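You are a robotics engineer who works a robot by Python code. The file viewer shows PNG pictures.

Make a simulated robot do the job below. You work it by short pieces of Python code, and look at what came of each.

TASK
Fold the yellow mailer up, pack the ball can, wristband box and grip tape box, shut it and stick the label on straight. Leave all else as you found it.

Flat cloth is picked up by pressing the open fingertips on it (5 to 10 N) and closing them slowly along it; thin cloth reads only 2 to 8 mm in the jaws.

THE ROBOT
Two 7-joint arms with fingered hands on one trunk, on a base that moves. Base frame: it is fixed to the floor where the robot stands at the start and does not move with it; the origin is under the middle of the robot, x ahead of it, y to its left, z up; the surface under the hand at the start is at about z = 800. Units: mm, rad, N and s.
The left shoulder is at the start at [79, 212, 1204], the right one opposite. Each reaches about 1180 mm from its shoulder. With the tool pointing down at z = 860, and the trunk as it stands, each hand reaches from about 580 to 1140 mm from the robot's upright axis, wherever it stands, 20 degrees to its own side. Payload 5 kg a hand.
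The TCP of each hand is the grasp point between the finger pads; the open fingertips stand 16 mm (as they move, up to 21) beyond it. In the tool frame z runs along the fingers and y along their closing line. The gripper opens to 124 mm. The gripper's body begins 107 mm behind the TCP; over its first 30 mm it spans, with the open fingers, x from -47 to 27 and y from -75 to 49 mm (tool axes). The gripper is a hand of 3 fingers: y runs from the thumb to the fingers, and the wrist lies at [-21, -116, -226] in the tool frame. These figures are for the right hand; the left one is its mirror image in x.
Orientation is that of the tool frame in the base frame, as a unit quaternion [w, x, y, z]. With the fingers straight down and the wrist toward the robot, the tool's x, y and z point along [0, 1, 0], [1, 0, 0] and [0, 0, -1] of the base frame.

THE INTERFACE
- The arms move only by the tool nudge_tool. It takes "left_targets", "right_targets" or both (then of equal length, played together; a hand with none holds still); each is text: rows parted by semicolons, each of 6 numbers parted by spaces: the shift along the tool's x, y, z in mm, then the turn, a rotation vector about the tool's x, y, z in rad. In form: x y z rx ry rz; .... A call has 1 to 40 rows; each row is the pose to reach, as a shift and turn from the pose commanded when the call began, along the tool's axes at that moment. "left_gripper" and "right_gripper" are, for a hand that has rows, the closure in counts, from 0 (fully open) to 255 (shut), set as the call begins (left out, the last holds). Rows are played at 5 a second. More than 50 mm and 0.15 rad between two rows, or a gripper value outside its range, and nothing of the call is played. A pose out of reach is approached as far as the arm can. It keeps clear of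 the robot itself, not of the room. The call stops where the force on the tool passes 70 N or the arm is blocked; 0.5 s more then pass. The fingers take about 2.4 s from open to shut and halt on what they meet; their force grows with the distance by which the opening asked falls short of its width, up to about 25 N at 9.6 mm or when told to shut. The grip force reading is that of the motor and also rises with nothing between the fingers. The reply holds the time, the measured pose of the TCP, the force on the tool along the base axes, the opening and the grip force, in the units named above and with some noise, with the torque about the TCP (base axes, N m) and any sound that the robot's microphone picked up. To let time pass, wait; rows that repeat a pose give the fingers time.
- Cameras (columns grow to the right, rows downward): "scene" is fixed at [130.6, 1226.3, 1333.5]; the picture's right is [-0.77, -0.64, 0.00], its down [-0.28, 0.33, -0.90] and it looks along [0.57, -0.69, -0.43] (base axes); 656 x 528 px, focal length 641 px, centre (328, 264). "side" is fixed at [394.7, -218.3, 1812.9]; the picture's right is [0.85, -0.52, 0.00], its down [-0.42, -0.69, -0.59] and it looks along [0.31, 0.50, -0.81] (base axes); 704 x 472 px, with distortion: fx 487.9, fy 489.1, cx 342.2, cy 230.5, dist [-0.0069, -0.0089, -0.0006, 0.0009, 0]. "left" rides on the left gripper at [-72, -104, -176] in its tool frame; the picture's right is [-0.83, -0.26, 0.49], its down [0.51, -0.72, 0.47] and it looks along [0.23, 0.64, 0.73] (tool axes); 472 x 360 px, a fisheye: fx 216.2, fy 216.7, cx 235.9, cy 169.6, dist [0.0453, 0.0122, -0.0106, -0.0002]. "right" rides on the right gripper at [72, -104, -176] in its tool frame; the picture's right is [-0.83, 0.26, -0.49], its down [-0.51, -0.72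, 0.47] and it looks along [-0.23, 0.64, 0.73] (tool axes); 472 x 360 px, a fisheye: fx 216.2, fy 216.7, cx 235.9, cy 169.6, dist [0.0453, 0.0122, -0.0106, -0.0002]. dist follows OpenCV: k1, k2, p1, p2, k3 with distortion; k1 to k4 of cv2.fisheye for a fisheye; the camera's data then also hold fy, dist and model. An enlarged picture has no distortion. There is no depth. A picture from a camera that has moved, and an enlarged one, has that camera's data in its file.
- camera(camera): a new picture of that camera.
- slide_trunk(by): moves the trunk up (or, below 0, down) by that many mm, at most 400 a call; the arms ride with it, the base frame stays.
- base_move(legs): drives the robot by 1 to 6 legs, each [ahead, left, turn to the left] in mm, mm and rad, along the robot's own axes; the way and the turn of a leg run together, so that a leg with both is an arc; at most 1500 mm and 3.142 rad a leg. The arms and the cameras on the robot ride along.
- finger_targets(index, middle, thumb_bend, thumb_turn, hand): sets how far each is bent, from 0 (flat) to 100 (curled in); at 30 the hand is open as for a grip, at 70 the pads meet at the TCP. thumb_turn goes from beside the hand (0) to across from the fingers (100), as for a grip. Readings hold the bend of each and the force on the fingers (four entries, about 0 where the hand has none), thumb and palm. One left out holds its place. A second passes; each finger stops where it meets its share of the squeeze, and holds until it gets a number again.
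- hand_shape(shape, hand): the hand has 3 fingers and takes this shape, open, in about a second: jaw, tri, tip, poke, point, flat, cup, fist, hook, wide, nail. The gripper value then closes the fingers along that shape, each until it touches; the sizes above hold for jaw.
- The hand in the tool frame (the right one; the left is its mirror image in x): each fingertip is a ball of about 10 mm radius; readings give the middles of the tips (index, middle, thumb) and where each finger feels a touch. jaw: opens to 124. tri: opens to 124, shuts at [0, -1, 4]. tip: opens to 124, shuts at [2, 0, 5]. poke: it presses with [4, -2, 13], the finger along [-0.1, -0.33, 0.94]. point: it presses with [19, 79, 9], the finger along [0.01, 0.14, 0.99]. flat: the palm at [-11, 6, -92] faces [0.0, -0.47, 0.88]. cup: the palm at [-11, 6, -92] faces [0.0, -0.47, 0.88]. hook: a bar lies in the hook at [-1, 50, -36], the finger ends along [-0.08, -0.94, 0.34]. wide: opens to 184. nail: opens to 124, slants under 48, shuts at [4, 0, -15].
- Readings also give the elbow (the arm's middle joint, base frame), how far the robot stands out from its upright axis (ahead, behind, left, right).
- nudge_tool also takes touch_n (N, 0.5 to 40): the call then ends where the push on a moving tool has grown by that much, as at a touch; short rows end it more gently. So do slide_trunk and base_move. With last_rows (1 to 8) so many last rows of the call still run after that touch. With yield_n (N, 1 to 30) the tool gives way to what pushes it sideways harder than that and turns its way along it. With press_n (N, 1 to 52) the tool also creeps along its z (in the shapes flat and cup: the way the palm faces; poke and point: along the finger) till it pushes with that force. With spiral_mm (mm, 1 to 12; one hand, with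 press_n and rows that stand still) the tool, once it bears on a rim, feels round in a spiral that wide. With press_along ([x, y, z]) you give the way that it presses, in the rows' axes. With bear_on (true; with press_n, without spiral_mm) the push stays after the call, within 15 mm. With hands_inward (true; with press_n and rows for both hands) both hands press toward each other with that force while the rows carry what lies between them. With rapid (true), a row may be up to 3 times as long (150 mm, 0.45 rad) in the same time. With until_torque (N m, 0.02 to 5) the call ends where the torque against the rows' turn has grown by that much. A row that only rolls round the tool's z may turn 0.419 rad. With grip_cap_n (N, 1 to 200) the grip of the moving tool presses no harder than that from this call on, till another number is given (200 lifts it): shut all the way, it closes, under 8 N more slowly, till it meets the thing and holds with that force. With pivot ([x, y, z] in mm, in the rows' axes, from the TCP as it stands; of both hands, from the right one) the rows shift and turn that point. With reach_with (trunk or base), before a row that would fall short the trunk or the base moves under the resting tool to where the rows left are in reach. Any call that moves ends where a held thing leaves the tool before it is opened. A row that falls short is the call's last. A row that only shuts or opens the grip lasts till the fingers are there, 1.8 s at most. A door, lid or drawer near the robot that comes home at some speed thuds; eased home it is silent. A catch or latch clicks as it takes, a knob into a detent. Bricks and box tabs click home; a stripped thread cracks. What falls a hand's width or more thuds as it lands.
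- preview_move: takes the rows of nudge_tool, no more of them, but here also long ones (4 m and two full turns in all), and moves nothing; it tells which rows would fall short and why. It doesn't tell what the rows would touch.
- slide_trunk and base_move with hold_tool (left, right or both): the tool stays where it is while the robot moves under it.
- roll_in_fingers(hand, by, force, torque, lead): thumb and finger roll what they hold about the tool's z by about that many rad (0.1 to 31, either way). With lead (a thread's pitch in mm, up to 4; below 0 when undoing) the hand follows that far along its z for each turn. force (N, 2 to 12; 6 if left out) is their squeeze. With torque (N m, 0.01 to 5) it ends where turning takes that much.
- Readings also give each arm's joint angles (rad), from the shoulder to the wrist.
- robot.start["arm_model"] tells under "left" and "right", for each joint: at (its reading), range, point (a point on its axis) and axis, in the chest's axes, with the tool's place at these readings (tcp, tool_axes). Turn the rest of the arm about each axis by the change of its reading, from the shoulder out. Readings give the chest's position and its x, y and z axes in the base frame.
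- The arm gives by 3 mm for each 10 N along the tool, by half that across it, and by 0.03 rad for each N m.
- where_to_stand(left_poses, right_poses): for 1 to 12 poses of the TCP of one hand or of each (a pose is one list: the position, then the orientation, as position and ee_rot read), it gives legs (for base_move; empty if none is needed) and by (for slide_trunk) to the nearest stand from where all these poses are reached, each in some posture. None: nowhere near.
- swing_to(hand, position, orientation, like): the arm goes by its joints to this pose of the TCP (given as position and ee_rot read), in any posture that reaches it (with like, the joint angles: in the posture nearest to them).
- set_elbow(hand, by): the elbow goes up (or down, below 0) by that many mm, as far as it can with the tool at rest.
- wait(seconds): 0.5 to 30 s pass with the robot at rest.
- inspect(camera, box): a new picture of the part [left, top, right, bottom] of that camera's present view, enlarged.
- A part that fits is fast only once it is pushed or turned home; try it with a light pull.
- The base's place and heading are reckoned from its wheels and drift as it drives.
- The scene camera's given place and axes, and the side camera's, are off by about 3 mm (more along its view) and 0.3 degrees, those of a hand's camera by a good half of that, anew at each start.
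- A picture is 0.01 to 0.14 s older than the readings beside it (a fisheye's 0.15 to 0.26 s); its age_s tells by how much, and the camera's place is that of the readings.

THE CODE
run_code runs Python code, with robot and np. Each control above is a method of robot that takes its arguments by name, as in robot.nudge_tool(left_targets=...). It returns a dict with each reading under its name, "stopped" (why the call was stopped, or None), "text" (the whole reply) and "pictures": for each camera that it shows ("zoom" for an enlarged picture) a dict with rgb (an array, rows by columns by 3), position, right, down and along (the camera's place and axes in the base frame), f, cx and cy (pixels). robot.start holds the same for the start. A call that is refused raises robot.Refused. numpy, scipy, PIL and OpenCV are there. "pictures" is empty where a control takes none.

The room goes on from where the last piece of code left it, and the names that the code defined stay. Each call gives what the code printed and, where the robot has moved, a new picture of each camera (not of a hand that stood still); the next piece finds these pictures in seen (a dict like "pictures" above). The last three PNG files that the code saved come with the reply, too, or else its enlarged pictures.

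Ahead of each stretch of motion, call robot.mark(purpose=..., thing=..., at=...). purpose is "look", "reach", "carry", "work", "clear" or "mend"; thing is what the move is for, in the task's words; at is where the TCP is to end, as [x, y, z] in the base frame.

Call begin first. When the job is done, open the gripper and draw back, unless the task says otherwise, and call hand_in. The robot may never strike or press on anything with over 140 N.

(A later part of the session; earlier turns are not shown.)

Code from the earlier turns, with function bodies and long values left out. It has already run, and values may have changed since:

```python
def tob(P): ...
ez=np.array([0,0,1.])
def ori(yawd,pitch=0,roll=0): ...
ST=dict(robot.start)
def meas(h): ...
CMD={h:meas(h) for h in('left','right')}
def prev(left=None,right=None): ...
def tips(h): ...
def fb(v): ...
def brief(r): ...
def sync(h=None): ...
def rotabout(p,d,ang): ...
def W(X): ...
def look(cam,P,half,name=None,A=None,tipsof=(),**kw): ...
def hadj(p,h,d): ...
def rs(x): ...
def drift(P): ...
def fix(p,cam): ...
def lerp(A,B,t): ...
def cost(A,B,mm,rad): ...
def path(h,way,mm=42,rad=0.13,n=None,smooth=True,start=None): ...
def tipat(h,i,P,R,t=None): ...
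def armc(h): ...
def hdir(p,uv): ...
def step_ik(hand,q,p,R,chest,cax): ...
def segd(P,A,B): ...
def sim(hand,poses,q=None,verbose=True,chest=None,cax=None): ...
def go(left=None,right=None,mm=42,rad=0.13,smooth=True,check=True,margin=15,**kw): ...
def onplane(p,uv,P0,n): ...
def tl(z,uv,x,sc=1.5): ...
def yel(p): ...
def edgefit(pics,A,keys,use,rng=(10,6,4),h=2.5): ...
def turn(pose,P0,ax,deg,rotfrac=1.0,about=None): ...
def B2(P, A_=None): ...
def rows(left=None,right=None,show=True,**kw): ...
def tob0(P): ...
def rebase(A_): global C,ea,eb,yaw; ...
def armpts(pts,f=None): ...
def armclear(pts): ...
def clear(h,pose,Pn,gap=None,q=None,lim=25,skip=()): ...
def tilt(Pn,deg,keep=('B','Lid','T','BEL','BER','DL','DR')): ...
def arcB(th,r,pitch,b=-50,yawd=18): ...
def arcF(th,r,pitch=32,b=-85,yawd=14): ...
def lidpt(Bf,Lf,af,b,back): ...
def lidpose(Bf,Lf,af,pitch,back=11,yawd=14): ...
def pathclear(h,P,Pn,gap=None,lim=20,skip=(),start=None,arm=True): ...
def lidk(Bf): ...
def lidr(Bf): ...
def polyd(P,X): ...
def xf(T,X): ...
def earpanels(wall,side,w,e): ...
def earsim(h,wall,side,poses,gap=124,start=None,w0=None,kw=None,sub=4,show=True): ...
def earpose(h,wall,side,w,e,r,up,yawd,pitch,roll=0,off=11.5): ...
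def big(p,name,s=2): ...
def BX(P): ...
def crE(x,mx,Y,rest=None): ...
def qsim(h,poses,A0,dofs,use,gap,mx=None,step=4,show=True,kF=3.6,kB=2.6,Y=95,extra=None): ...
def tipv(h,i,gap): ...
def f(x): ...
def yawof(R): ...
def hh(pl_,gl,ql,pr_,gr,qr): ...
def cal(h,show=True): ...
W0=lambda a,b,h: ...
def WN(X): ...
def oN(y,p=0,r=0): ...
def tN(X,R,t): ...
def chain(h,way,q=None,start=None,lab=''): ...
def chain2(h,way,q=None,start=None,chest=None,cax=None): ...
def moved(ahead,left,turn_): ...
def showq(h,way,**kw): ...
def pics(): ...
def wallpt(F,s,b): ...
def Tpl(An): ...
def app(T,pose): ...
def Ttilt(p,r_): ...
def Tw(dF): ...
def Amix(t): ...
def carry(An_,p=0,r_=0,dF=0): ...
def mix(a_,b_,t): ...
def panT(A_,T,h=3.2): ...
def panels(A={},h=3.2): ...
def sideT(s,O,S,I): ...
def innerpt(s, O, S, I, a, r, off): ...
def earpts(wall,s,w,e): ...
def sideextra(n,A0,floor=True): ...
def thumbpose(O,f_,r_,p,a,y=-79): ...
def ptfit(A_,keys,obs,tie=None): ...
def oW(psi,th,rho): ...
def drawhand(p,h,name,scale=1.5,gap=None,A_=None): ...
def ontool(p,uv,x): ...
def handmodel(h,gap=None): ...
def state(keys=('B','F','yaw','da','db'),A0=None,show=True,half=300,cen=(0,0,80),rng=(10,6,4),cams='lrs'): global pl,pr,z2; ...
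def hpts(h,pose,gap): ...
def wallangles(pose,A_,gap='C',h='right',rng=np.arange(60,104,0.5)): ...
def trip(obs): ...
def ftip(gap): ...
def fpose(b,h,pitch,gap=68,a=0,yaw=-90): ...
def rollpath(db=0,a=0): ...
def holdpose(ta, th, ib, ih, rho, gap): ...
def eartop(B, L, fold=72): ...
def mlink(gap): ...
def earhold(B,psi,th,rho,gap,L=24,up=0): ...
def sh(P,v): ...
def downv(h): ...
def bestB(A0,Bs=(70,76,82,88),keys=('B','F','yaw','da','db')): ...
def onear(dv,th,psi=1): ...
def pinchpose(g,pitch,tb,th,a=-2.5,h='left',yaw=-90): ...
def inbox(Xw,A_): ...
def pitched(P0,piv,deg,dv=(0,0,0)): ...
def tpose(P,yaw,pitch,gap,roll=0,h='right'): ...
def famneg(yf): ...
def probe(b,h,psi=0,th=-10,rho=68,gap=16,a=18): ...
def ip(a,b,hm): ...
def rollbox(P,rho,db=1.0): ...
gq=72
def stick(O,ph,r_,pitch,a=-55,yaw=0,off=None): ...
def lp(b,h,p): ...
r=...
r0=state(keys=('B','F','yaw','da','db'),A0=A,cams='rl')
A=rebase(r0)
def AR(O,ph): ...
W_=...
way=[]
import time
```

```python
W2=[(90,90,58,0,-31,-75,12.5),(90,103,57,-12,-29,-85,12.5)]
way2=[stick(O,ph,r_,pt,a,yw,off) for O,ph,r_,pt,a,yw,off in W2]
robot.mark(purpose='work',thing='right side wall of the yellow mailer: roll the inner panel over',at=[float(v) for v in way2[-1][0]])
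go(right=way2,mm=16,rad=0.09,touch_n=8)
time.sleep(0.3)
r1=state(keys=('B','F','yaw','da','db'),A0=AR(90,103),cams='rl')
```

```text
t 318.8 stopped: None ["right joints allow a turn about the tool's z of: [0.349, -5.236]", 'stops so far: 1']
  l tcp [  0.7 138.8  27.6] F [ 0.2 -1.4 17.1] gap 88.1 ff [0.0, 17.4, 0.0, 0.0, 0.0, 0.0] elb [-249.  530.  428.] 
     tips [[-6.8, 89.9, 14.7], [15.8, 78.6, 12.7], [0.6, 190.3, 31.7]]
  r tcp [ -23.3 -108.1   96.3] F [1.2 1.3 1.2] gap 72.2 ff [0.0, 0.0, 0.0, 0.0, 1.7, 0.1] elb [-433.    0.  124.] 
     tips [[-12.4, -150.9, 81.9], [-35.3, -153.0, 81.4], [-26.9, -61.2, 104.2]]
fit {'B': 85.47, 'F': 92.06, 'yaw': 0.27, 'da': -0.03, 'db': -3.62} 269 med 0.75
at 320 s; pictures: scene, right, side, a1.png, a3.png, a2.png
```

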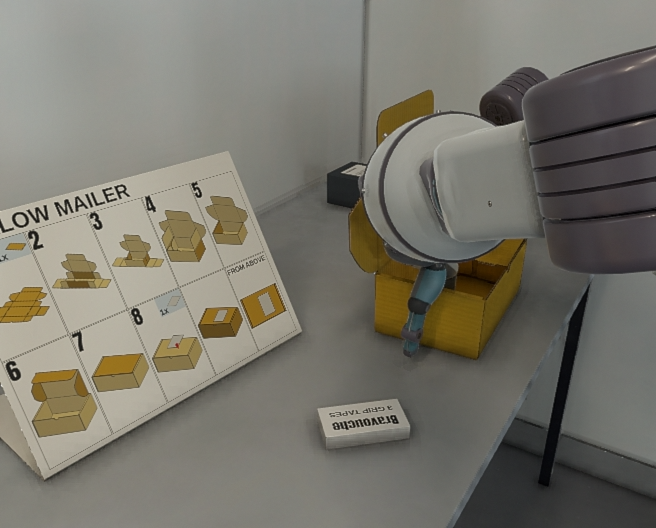

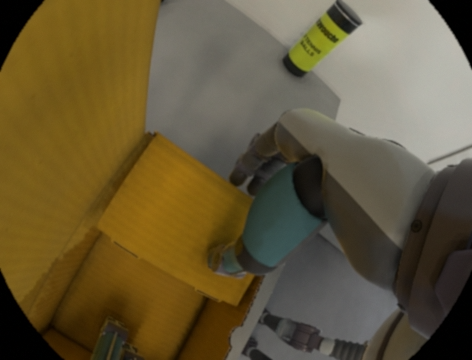

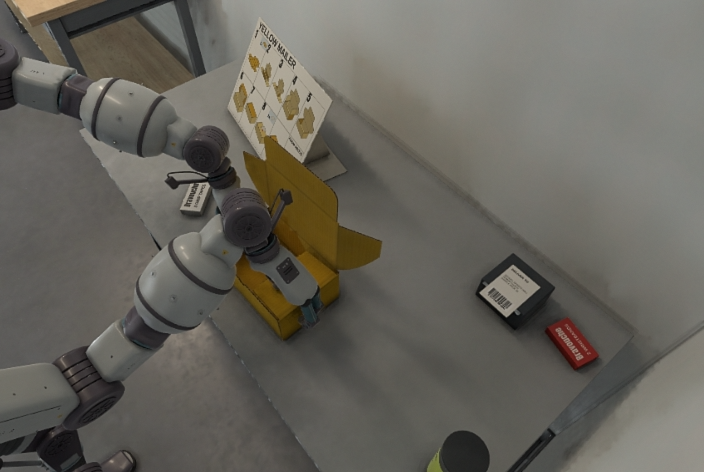

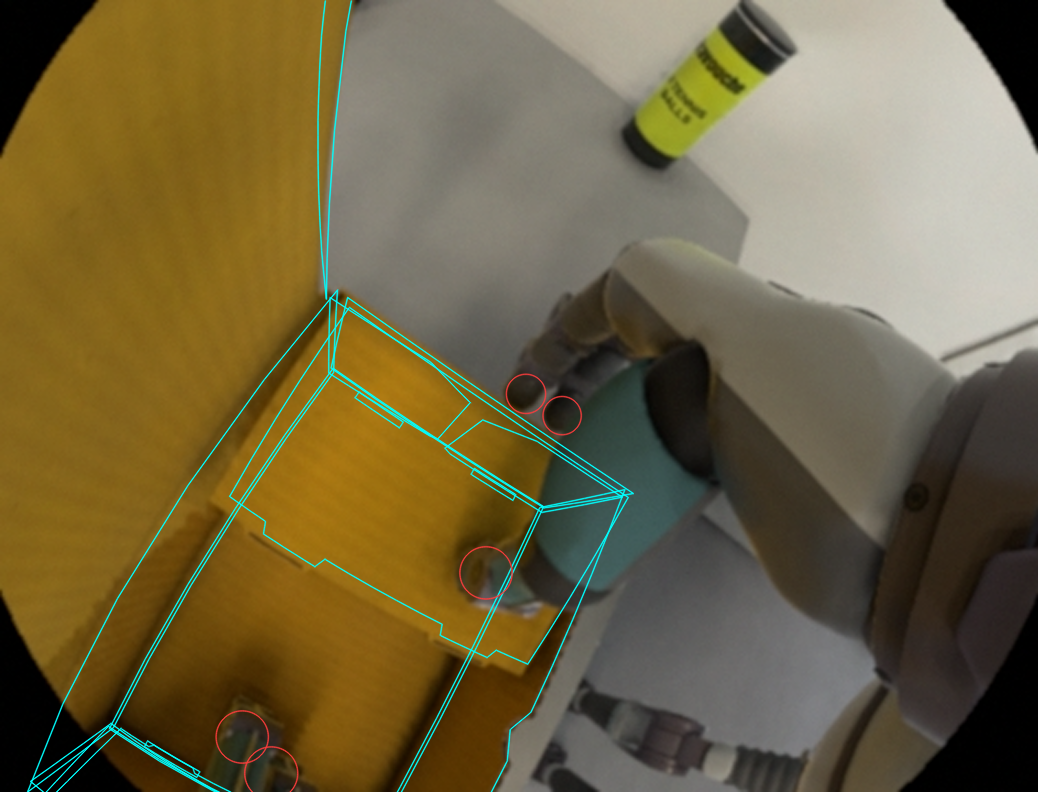

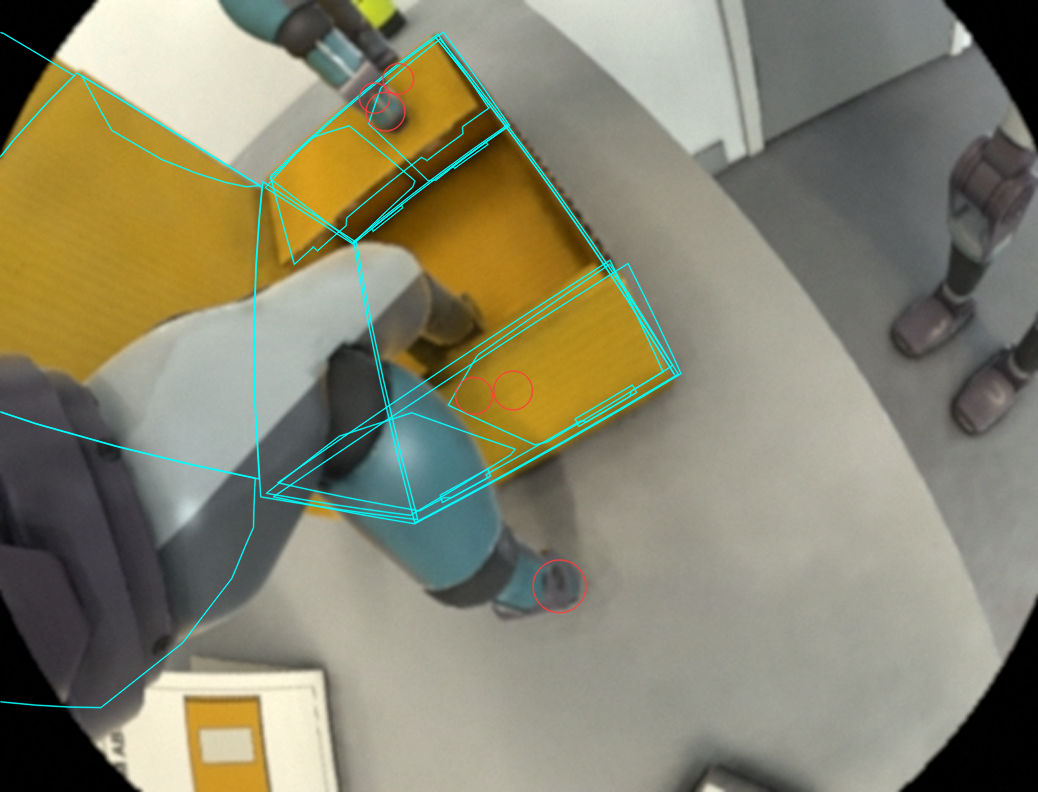

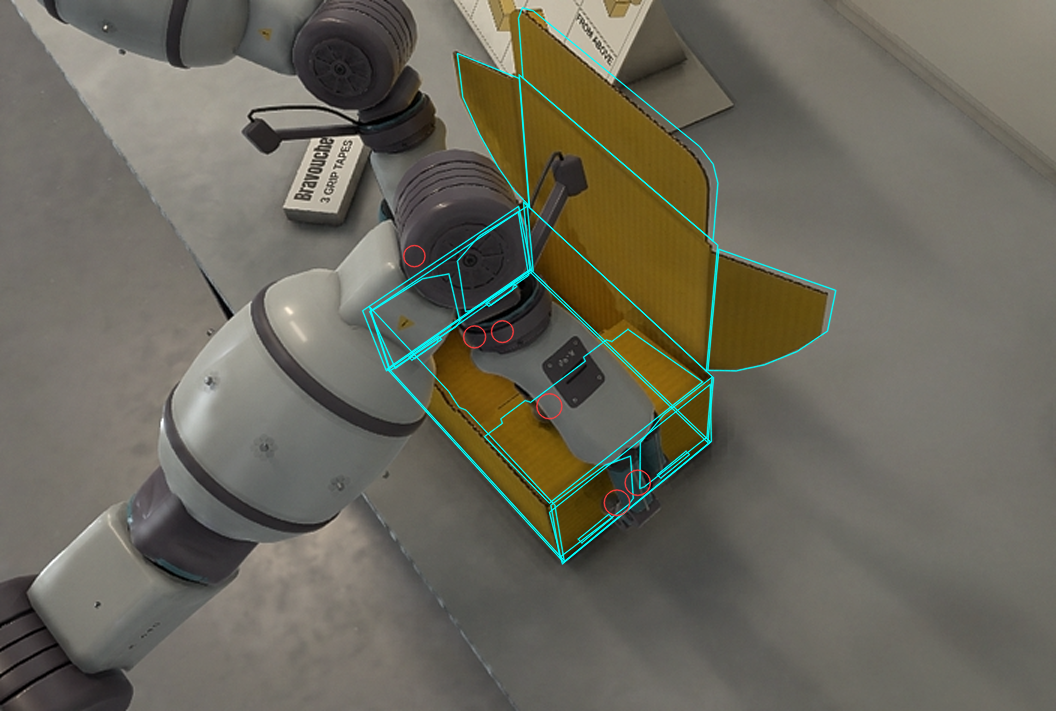

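```python
def rp(ph,r_,g,pitch,a=-27,off=12,O=90):
    S=min(75,ph*0.5); e=innerpt(-1,O,S,ph-S,a,r_,off); return tpose(e,-90,pitch,g)
for ph,r_,g,pt in[(114,56,72,-18),(125,55,62,-14),(135,55,50,-10),(155,54,34,-3),(170,52,20,2)]:
    P=rp(ph,r_,g,pt); print(ph,tob(P[0]).round(0),[tob(P[0]+P[1]@tipv('right',i,g)).round(0) for i in range(3)],clear('right',P,panels(AR(90,ph)),g,lim=12),hh(CMD['left'],80,ST['left_joint angles'],P,g,None))
w=[rp(114,56,72,-18),rp(125,55,62,-14),rp(135,55,50,-10)]
print(prev(right=path('right',w))['text'][:200])
```

```text
114 [ -27. -111.   80.] [array([ -18., -153.,   62.]), array([ -43., -153.,   62.]), array([-27., -66.,  90.])] {'IR:thumb': 2} (115, 'middle', 'thumb')
125 [ -27. -110.   74.] [array([ -18., -149.,   60.]), array([ -43., -149.,   60.]), array([-27., -69.,  80.])] {'OR:middle': 11, 'OR:index': 11, 'IR:thumb': 2} (117, 'middle', 'thumb')
135 [ -27. -109.   68.] [array([ -18., -143.,   58.]), array([ -43., -143.,   58.]), array([-27., -74.,  70.])] {'FER:middle': 8, 'FER:index': 8, 'OR:middle': 4, 'OR:index': 4, 'IR:thumb': 2} (117, 'middle', 'thumb')
155 [ -27. -114.   58.] [array([ -18., -141.,   53.]), array([ -43., -141.,   53.]), array([-27., -87.,  56.])] {'FER:middle': 6, 'FER:index': 6, 'OR:middle': 3, 'OR:index': 3, 'IR:thumb': 2} (121, 'middle', 'thumb')
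170 [ -27. -120.   55.] [array([ -18., -140.,   52.]), array([ -43., -140.,   52.]), array([ -27., -100.,   51.])] {'FER:thumb': 12, 'FER:middle': 5, 'FER:index': 5, 'OR:middle': 1, 'OR:index': 1, 'IR:thumb': 2} (105, 'palmA', 'flange')
every row is in reach
right fingertips at the last pose, as now bent (base frame): [[575.0, 229.0, 856.0], [552.0, 223.0, 856.0], [550.0, 316.0, 873.0]]
at 323 s; pictures: scene, side
```

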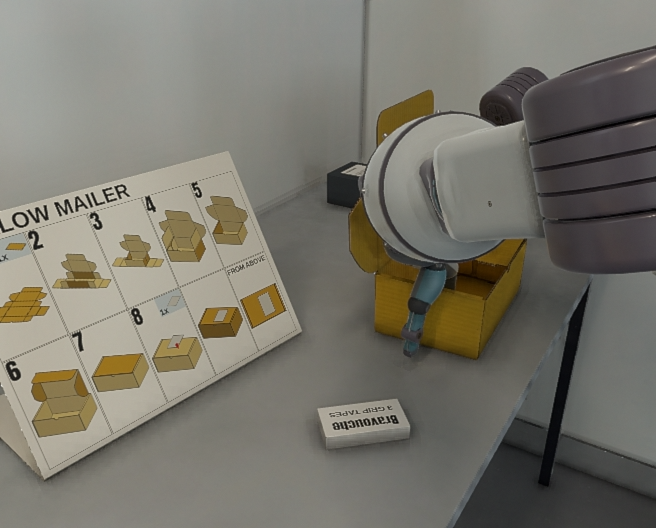

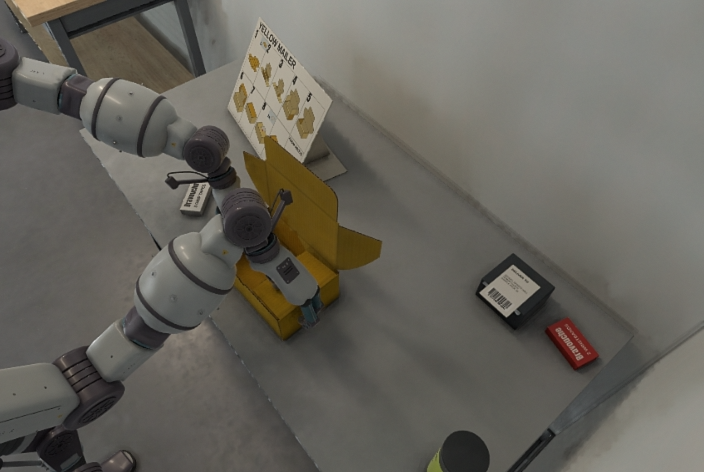

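```python
w=[rp(114,56,72,-16,a=-25),rp(125,55,62,-13,a=-24),rp(135,55,50,-10,a=-23)]
robot.mark(purpose='work',thing='right side wall of the yellow mailer: fold the inner panel down',at=[float(v) for v in w[-1][0]])
go(right=w[:1],mm=10,rad=0.06,show=False)
go(right=w[1:],mm=4,rad=0.05,right_gripper=186)
time.sleep(0.3)
r1=state(keys=('B','F','yaw','da','db'),A0=AR(90,135),cams='rl')
```

```text
t 325.8 stopped: None ["right joints allow a turn about the tool's z of: [0.349, -5.236]", 'stops so far: 1']
  l tcp [  0.8 138.9  27.6] F [ 0.3 -2.1 17.4] gap 89.0 ff [0.1, 17.8, 0.1, 0.0, 0.0, 0.0] elb [-248.  531.  432.] 
     tips [[-6.6, 89.9, 14.7], [16.0, 77.2, 13.6], [0.7, 190.4, 31.7]]
  r tcp [ -21.6 -106.6   68.5] F [-1.4  2.1  1.3] gap 54.3 ff [0.4, 0.1, 0.0, 0.0, 2.5, 0.0] elb [-438.  -10.  115.] 
     tips [[-13.6, -139.9, 57.7], [-37.8, -143.8, 56.7], [-22.6, -68.0, 71.4]]
fit {'B': 85.85, 'F': 92.37, 'yaw': 0.38, 'da': -0.52, 'db': -1.79} 249 med 0.66
at 327 s; pictures: scene, right, side, a1.png, a3.png, a2.png
```

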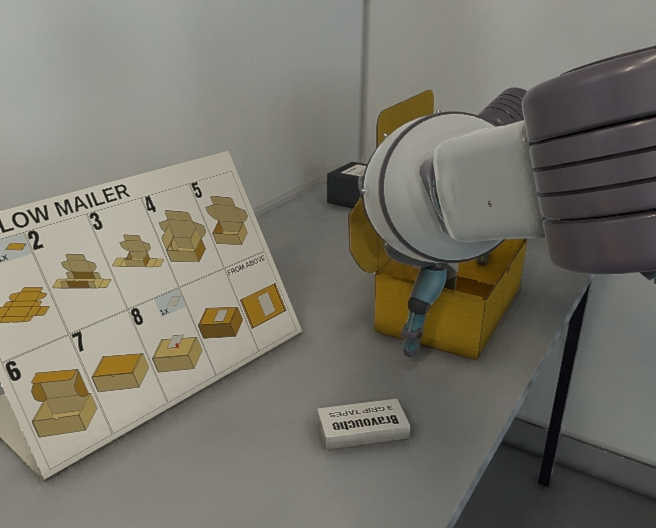

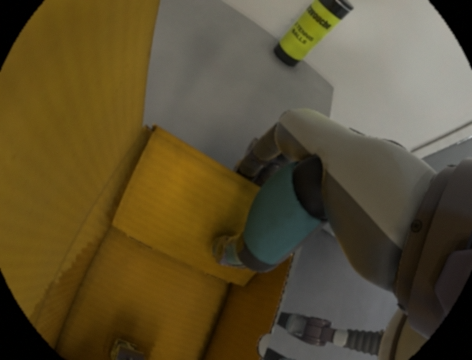

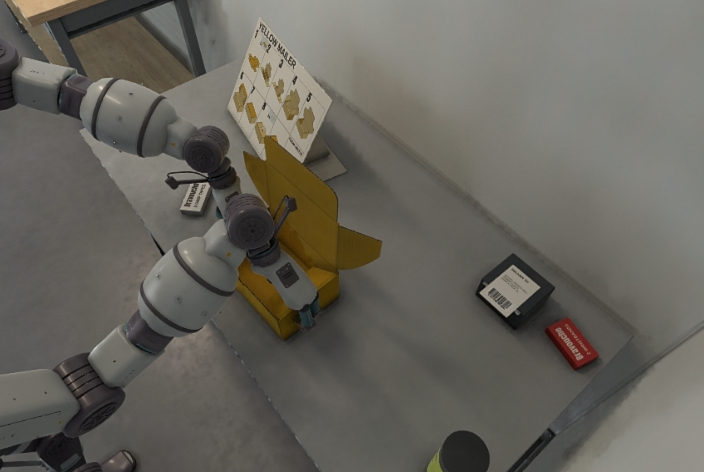

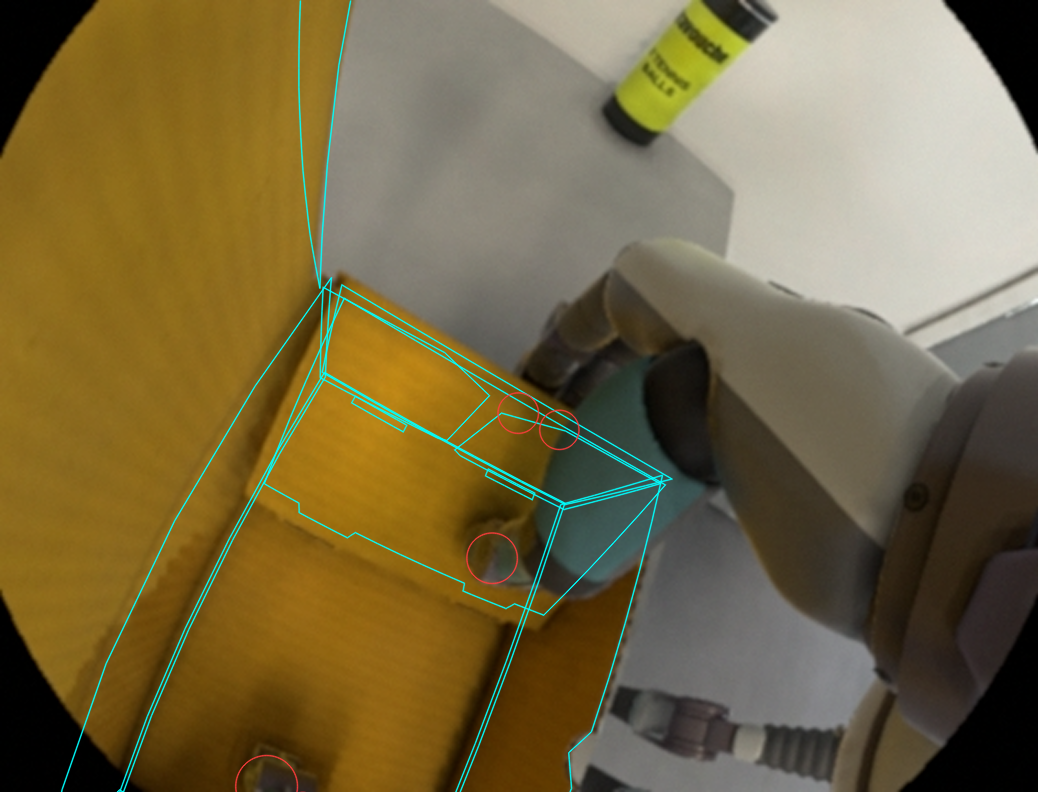

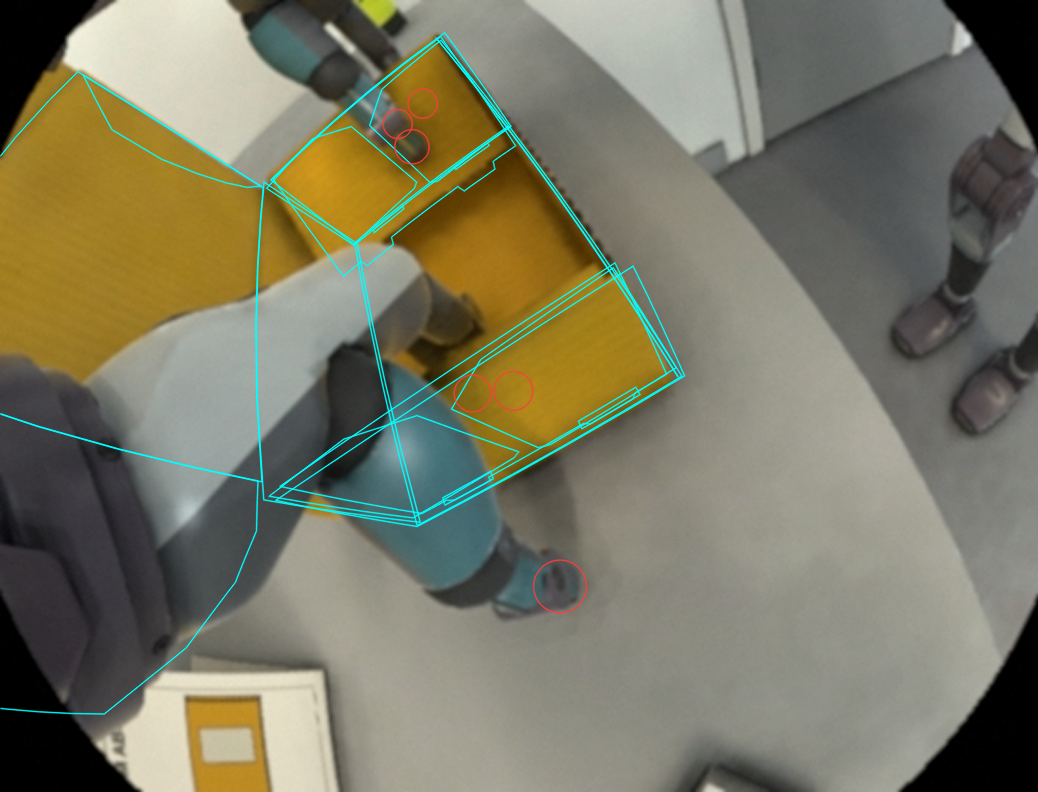

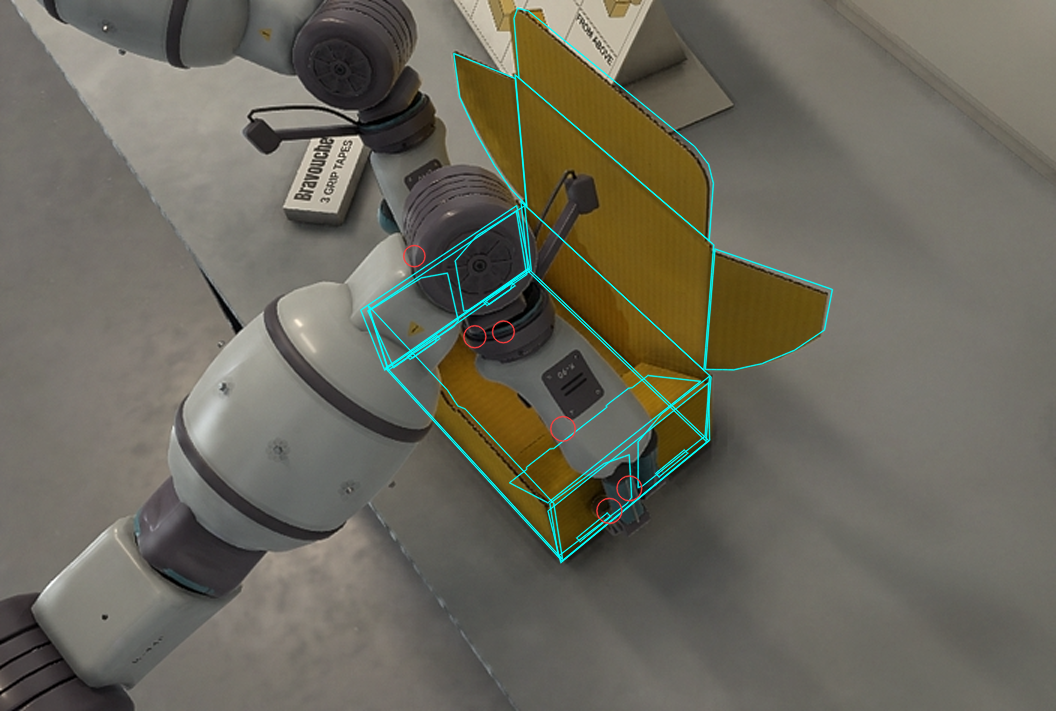

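```python
print(ST['right_fingertips'])
P1=(W((-21,-118,56)),ori(-90,-5,0)); P2=(W((-20,-127,50)),ori(-90,0,0))
robot.mark(purpose='work',thing='right side wall of the yellow mailer: press the inner wall out against the ears',at=[float(v) for v in P2[0]])
go(right=[P1,P2],mm=3.2,rad=0.05,right_gripper=255,grip_cap_n=200)
print(ST['right_fingertips'],ST.get('heard'))
time.sleep(0.3)
r1=state(keys=('B','F','yaw','da','db'),A0=AR(90,165),cams='rl')
```

```text
[[8.0, 34.6, 4.9], [-16.2, 38.7, 5.1], [-1.1, -38.5, 3.9]]
t 329.5 stopped: stopped in row 6 (right hand): the held thing left the tool; the commanded pose is now the measured one ["right joints allow a turn about the tool's z of: [0.524, -5.411]", 'stops so far: 1', 'stopped in row 6 (right hand): the held thing left the tool; the commanded pose is now the measured one']
  l tcp [  4.2 139.   29.1] F [-0.  -1.7  2.6] gap 89.5 ff [0.1, 1.4, 0.0, 0.1, 0.0, 0.0] elb [-249.  532.  426.] 
     tips [[-3.2, 89.8, 16.8], [19.4, 77.8, 14.6], [4.0, 190.5, 32.5]]
  r tcp [ -19.4 -113.7   61.9] F [0. 0. 0.] gap 41.5 ff [1.4, 0.2, 0.0, 0.0, 1.8, 0.1] elb [-442.  -33.  110.] 
     tips [[-11.5, -142.0, 54.2], [-35.6, -143.1, 54.7], [-19.3, -83.2, 61.5]]
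[[8.0, 29.0, 4.4], [-16.1, 30.1, 3.8], [0.1, -30.2, 3.9]] click, click
fit {'B': 85.46, 'F': 92.85, 'yaw': 0.6, 'da': 0.17, 'db': -2.88} 257 med 0.8
at 331 s; pictures: scene, right, side, a1.png, a3.png, a2.png
```

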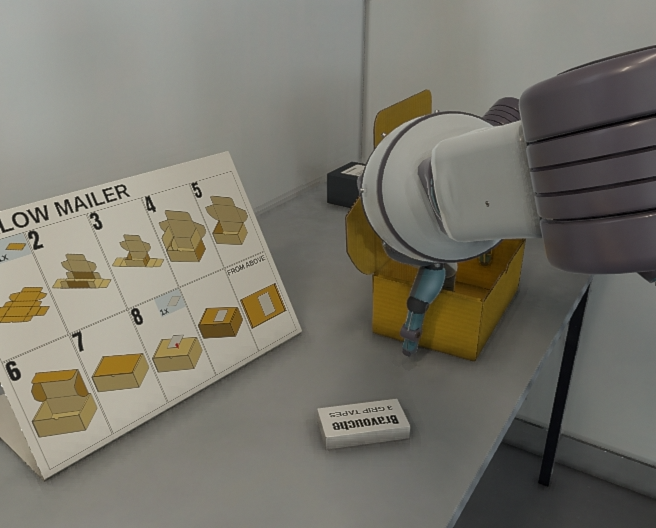

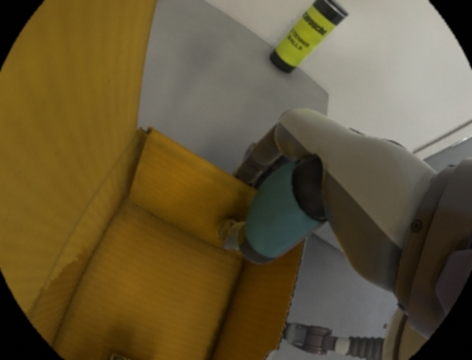

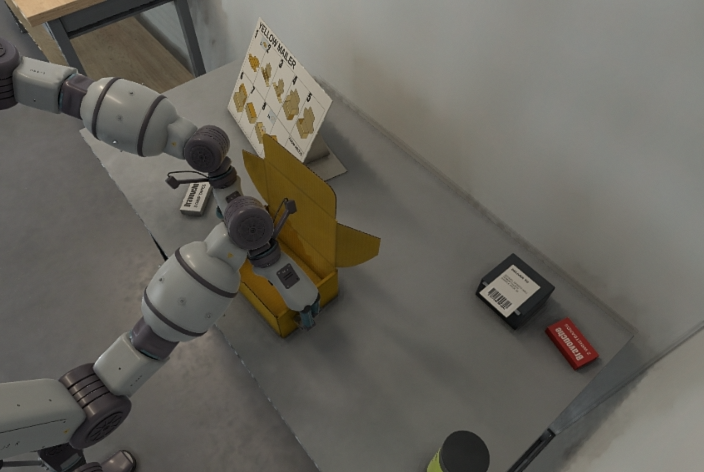

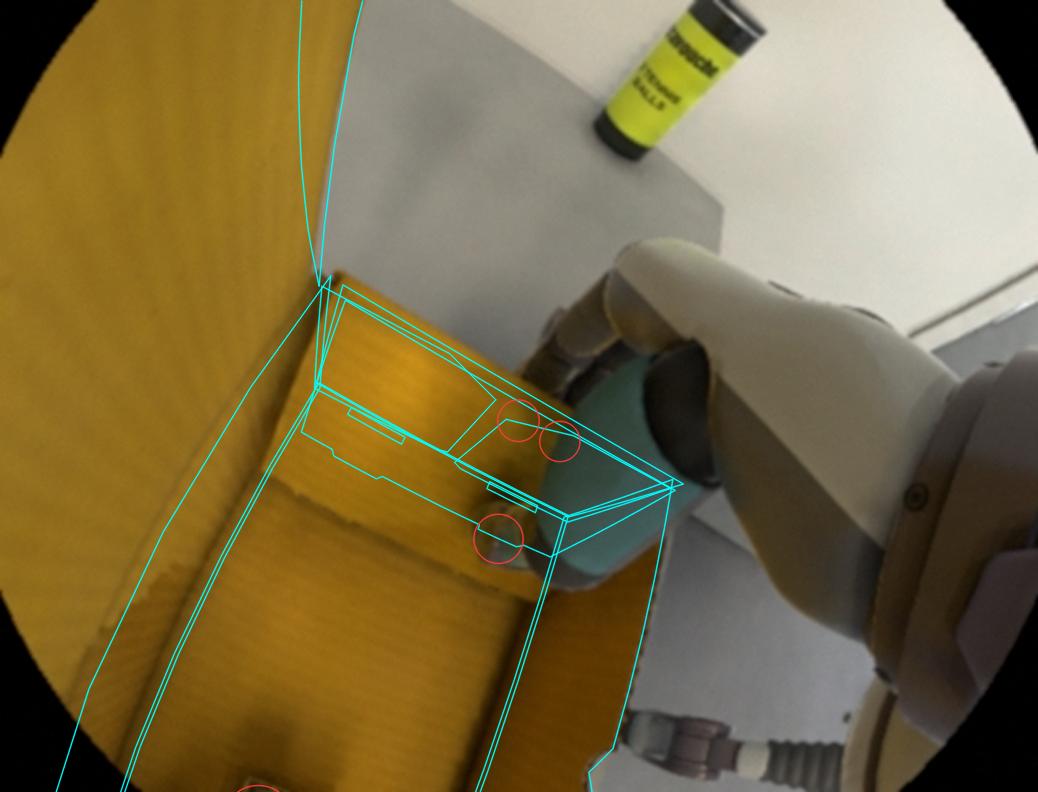

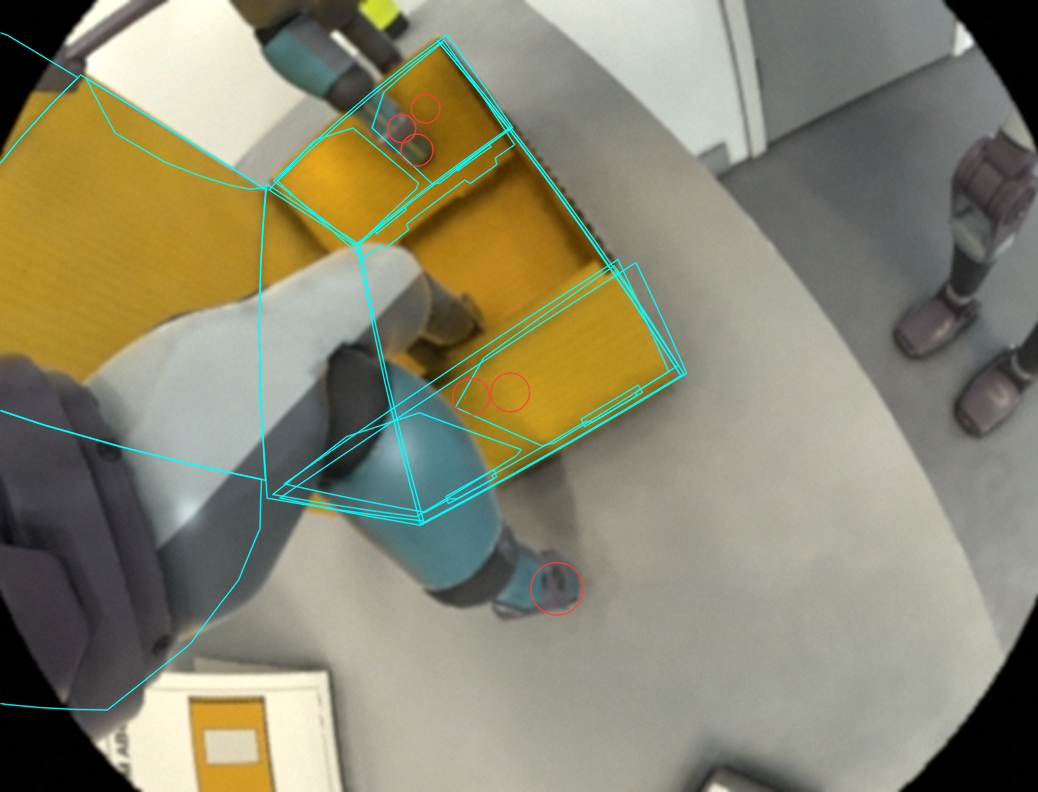

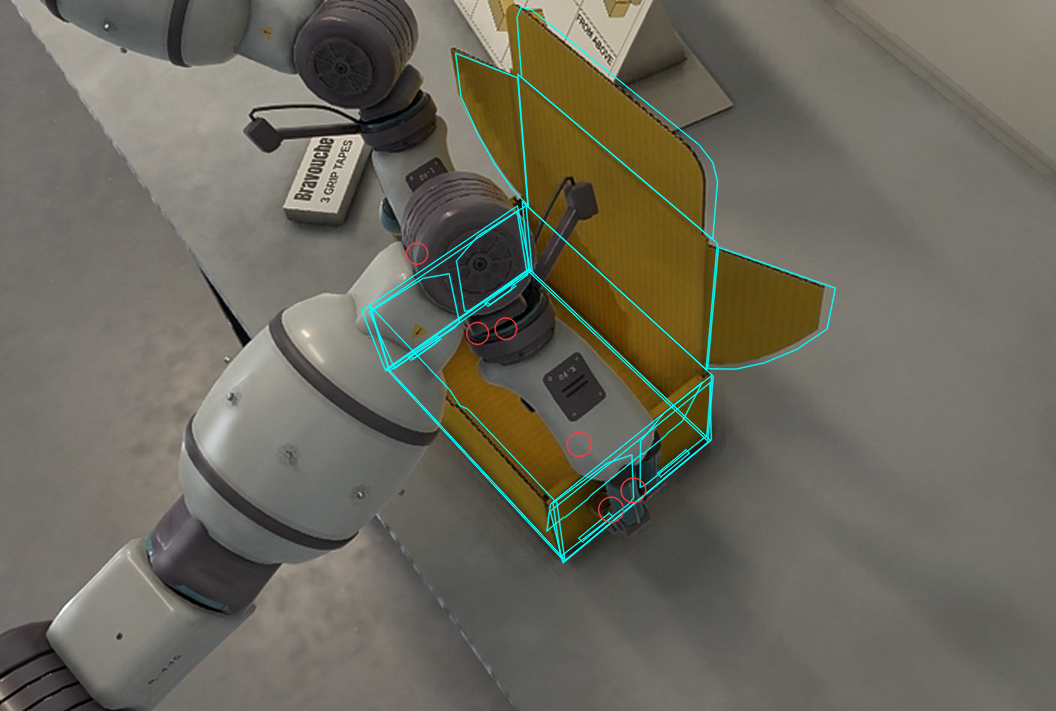

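```python
ST['heard']=None; sync()
PL=sh(CMD['left'],-ez*8)
P1=(W((-20,-120,56)),ori(-90,-4,0)); P2=(W((-20,-126,50)),ori(-90,0,0))
Rr=path('right',[P1,P2],mm=2.4,rad=0.05); n=len(Rr); print(n)
Lr=[lerp(CMD['left'],PL,min(1,(i+1)/3)) for i in range(n)]
rows(left=Lr,right=Rr,right_gripper=255)
print(ST['right_fingertips'],ST.get('heard'))
time.sleep(0.3)
r1=state(keys=('B','F','yaw','da','db'),A0=AR(90,165),cams='rl')
```

```text
8
t 335.0 stopped: None ["left joints allow a turn about the tool's z of: [1.92, -0.349]", "right joints allow a turn about the tool's z of: [0.698, -5.411]", 'stops so far: 1']
  l tcp [  2.  136.3  27.2] F [ 0.1 -0.2 17.1] gap 89.1 ff [0.0, 17.0, 0.0, 0.0, 0.0, 0.0] elb [-251.  535.  423.] 
     tips [[-6.2, 88.7, 17.0], [18.9, 73.3, 14.5], [1.7, 187.9, 29.4]]
  r tcp [ -21.9 -121.4   58.9] F [ 0.6 11.6 22.9] gap 22.2 ff [12.5, 5.4, 0.0, 0.1, 35.2, 0.0] elb [-442.  -59.  107.] 
     tips [[-12.8, -139.4, 54.3], [-37.2, -138.7, 55.6], [-21.8, -102.6, 56.4]]
[[8.9, 18.1, 4.5], [-15.5, 17.3, 3.1], [0.2, -18.7, 2.6]] None
fit {'B': 84.83, 'F': 91.76, 'yaw': 0.64, 'da': -0.93, 'db': -4.6} 258 med 0.93
at 337 s; pictures: scene, right, side, a1.png, a3.png, a2.png
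```

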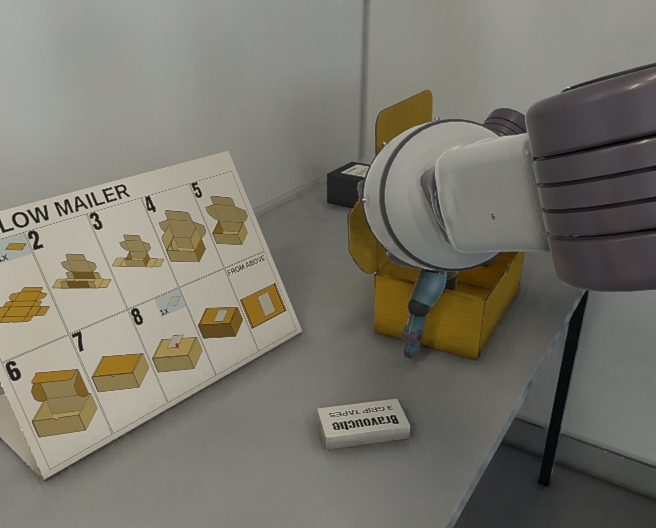

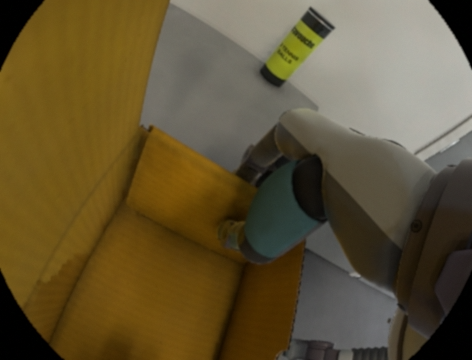

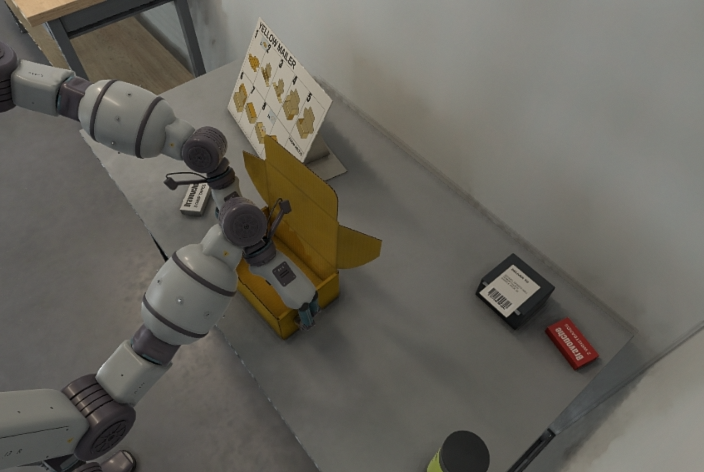

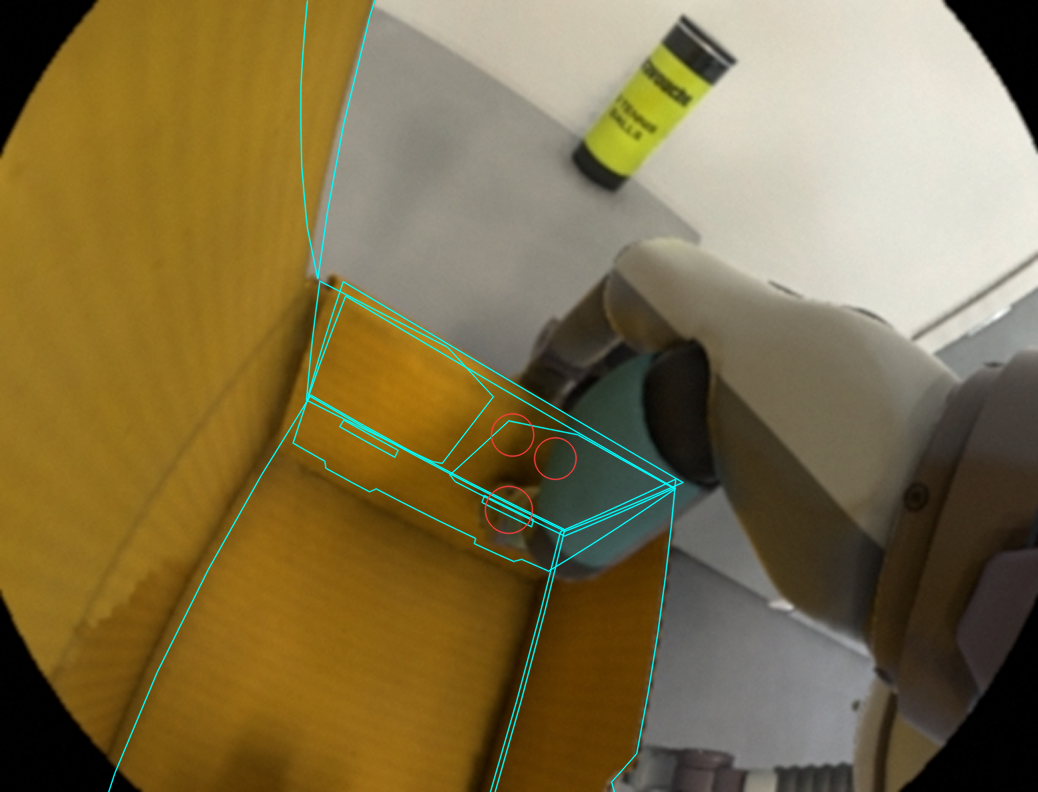

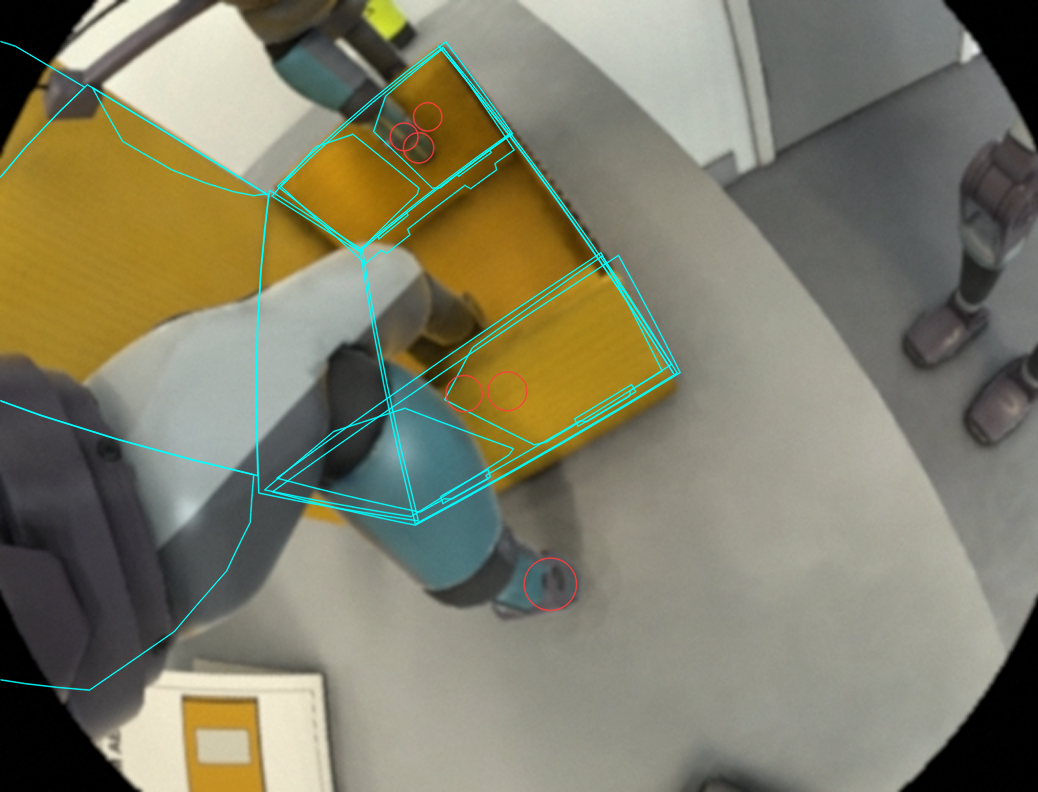

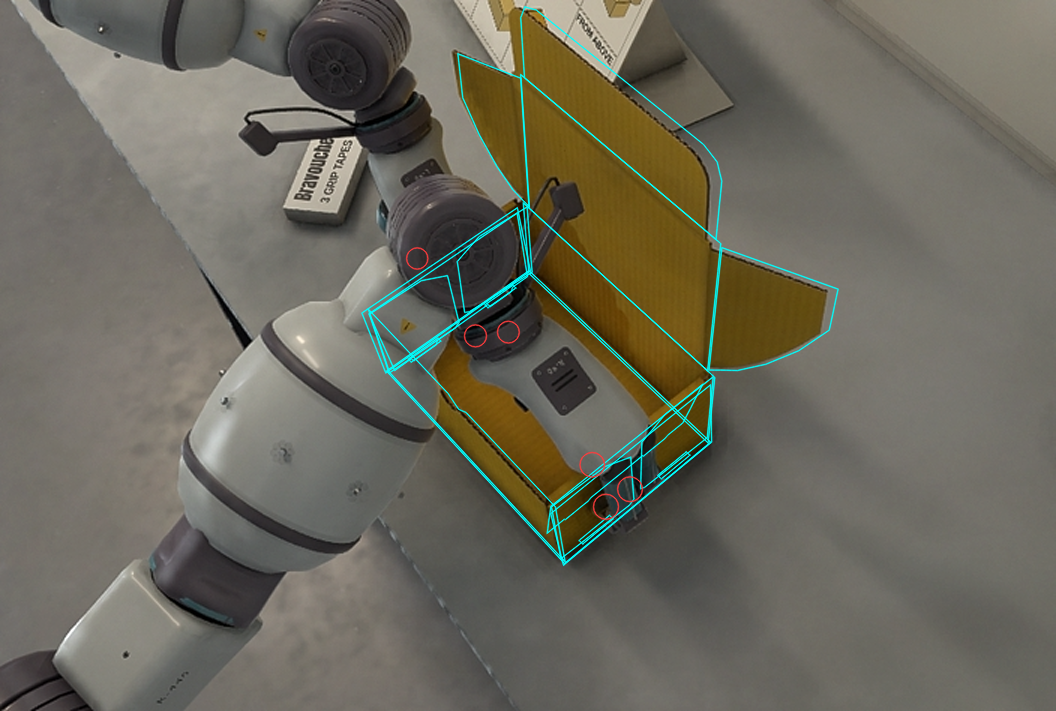

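```python
cal('right'); cal('left'); print(tob(CMD['right'][0]))
P3=(W((-21,-124,62)),ori(-90,-15,0))
print(prev(right=path('right',[P3]))['text'][:100])
Rr=path('right',[P3],mm=3,rad=0.035)
rows(right=Rr+[P3]*2,right_gripper=255)
print(ST['right_fingertips'],ST.get('heard'))
time.sleep(0.3)
r1=state(keys=('B','F','yaw','da','db'),A0=AR(90,175),cams='rl')
```

```text
cmd-meas right [-0.1 -5.6 -9.1]
cmd-meas left [-0.7  2.1 -8.7]
[ -22.00349174 -126.97831466   49.78546064]
every row is in reach
right fingertips at the last pose, as now bent (base frame): [[578.0, 241.0, 8
t 342.3 stopped: None ["right joints allow a turn about the tool's z of: [0.349, -5.236]", 'stops so far: 1']
  l tcp [  2.8 136.4  26.5] F [-2.2  1.1 15.1] gap 86.8 ff [0.1, 15.5, 0.0, 0.0, 0.0, 0.0] elb [-250.  530.  425.] 
     tips [[-5.8, 88.9, 16.2], [18.2, 76.4, 13.6], [2.9, 188.0, 28.9]]
  r tcp [ -20.7 -123.9   60.3] F [ 1.4  2.1 -0.5] gap 15.3 ff [11.2, 6.2, 0.1, 0.0, 19.2, 0.1] elb [-435.  -24.  115.] 
     tips [[-11.9, -136.4, 52.8], [-36.8, -137.9, 52.9], [-20.5, -107.8, 61.8]]
[[9.0, 13.8, 4.2], [-15.9, 15.6, 3.7], [0.0, -16.0, 2.5]] None
fit {'B': 84.84, 'F': 92.5, 'yaw': 0.53, 'da': -0.94, 'db': -5.05} 275 med 0.82
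at 344 s; pictures: scene, right, side, a1.png, a3.png, a2.png
```

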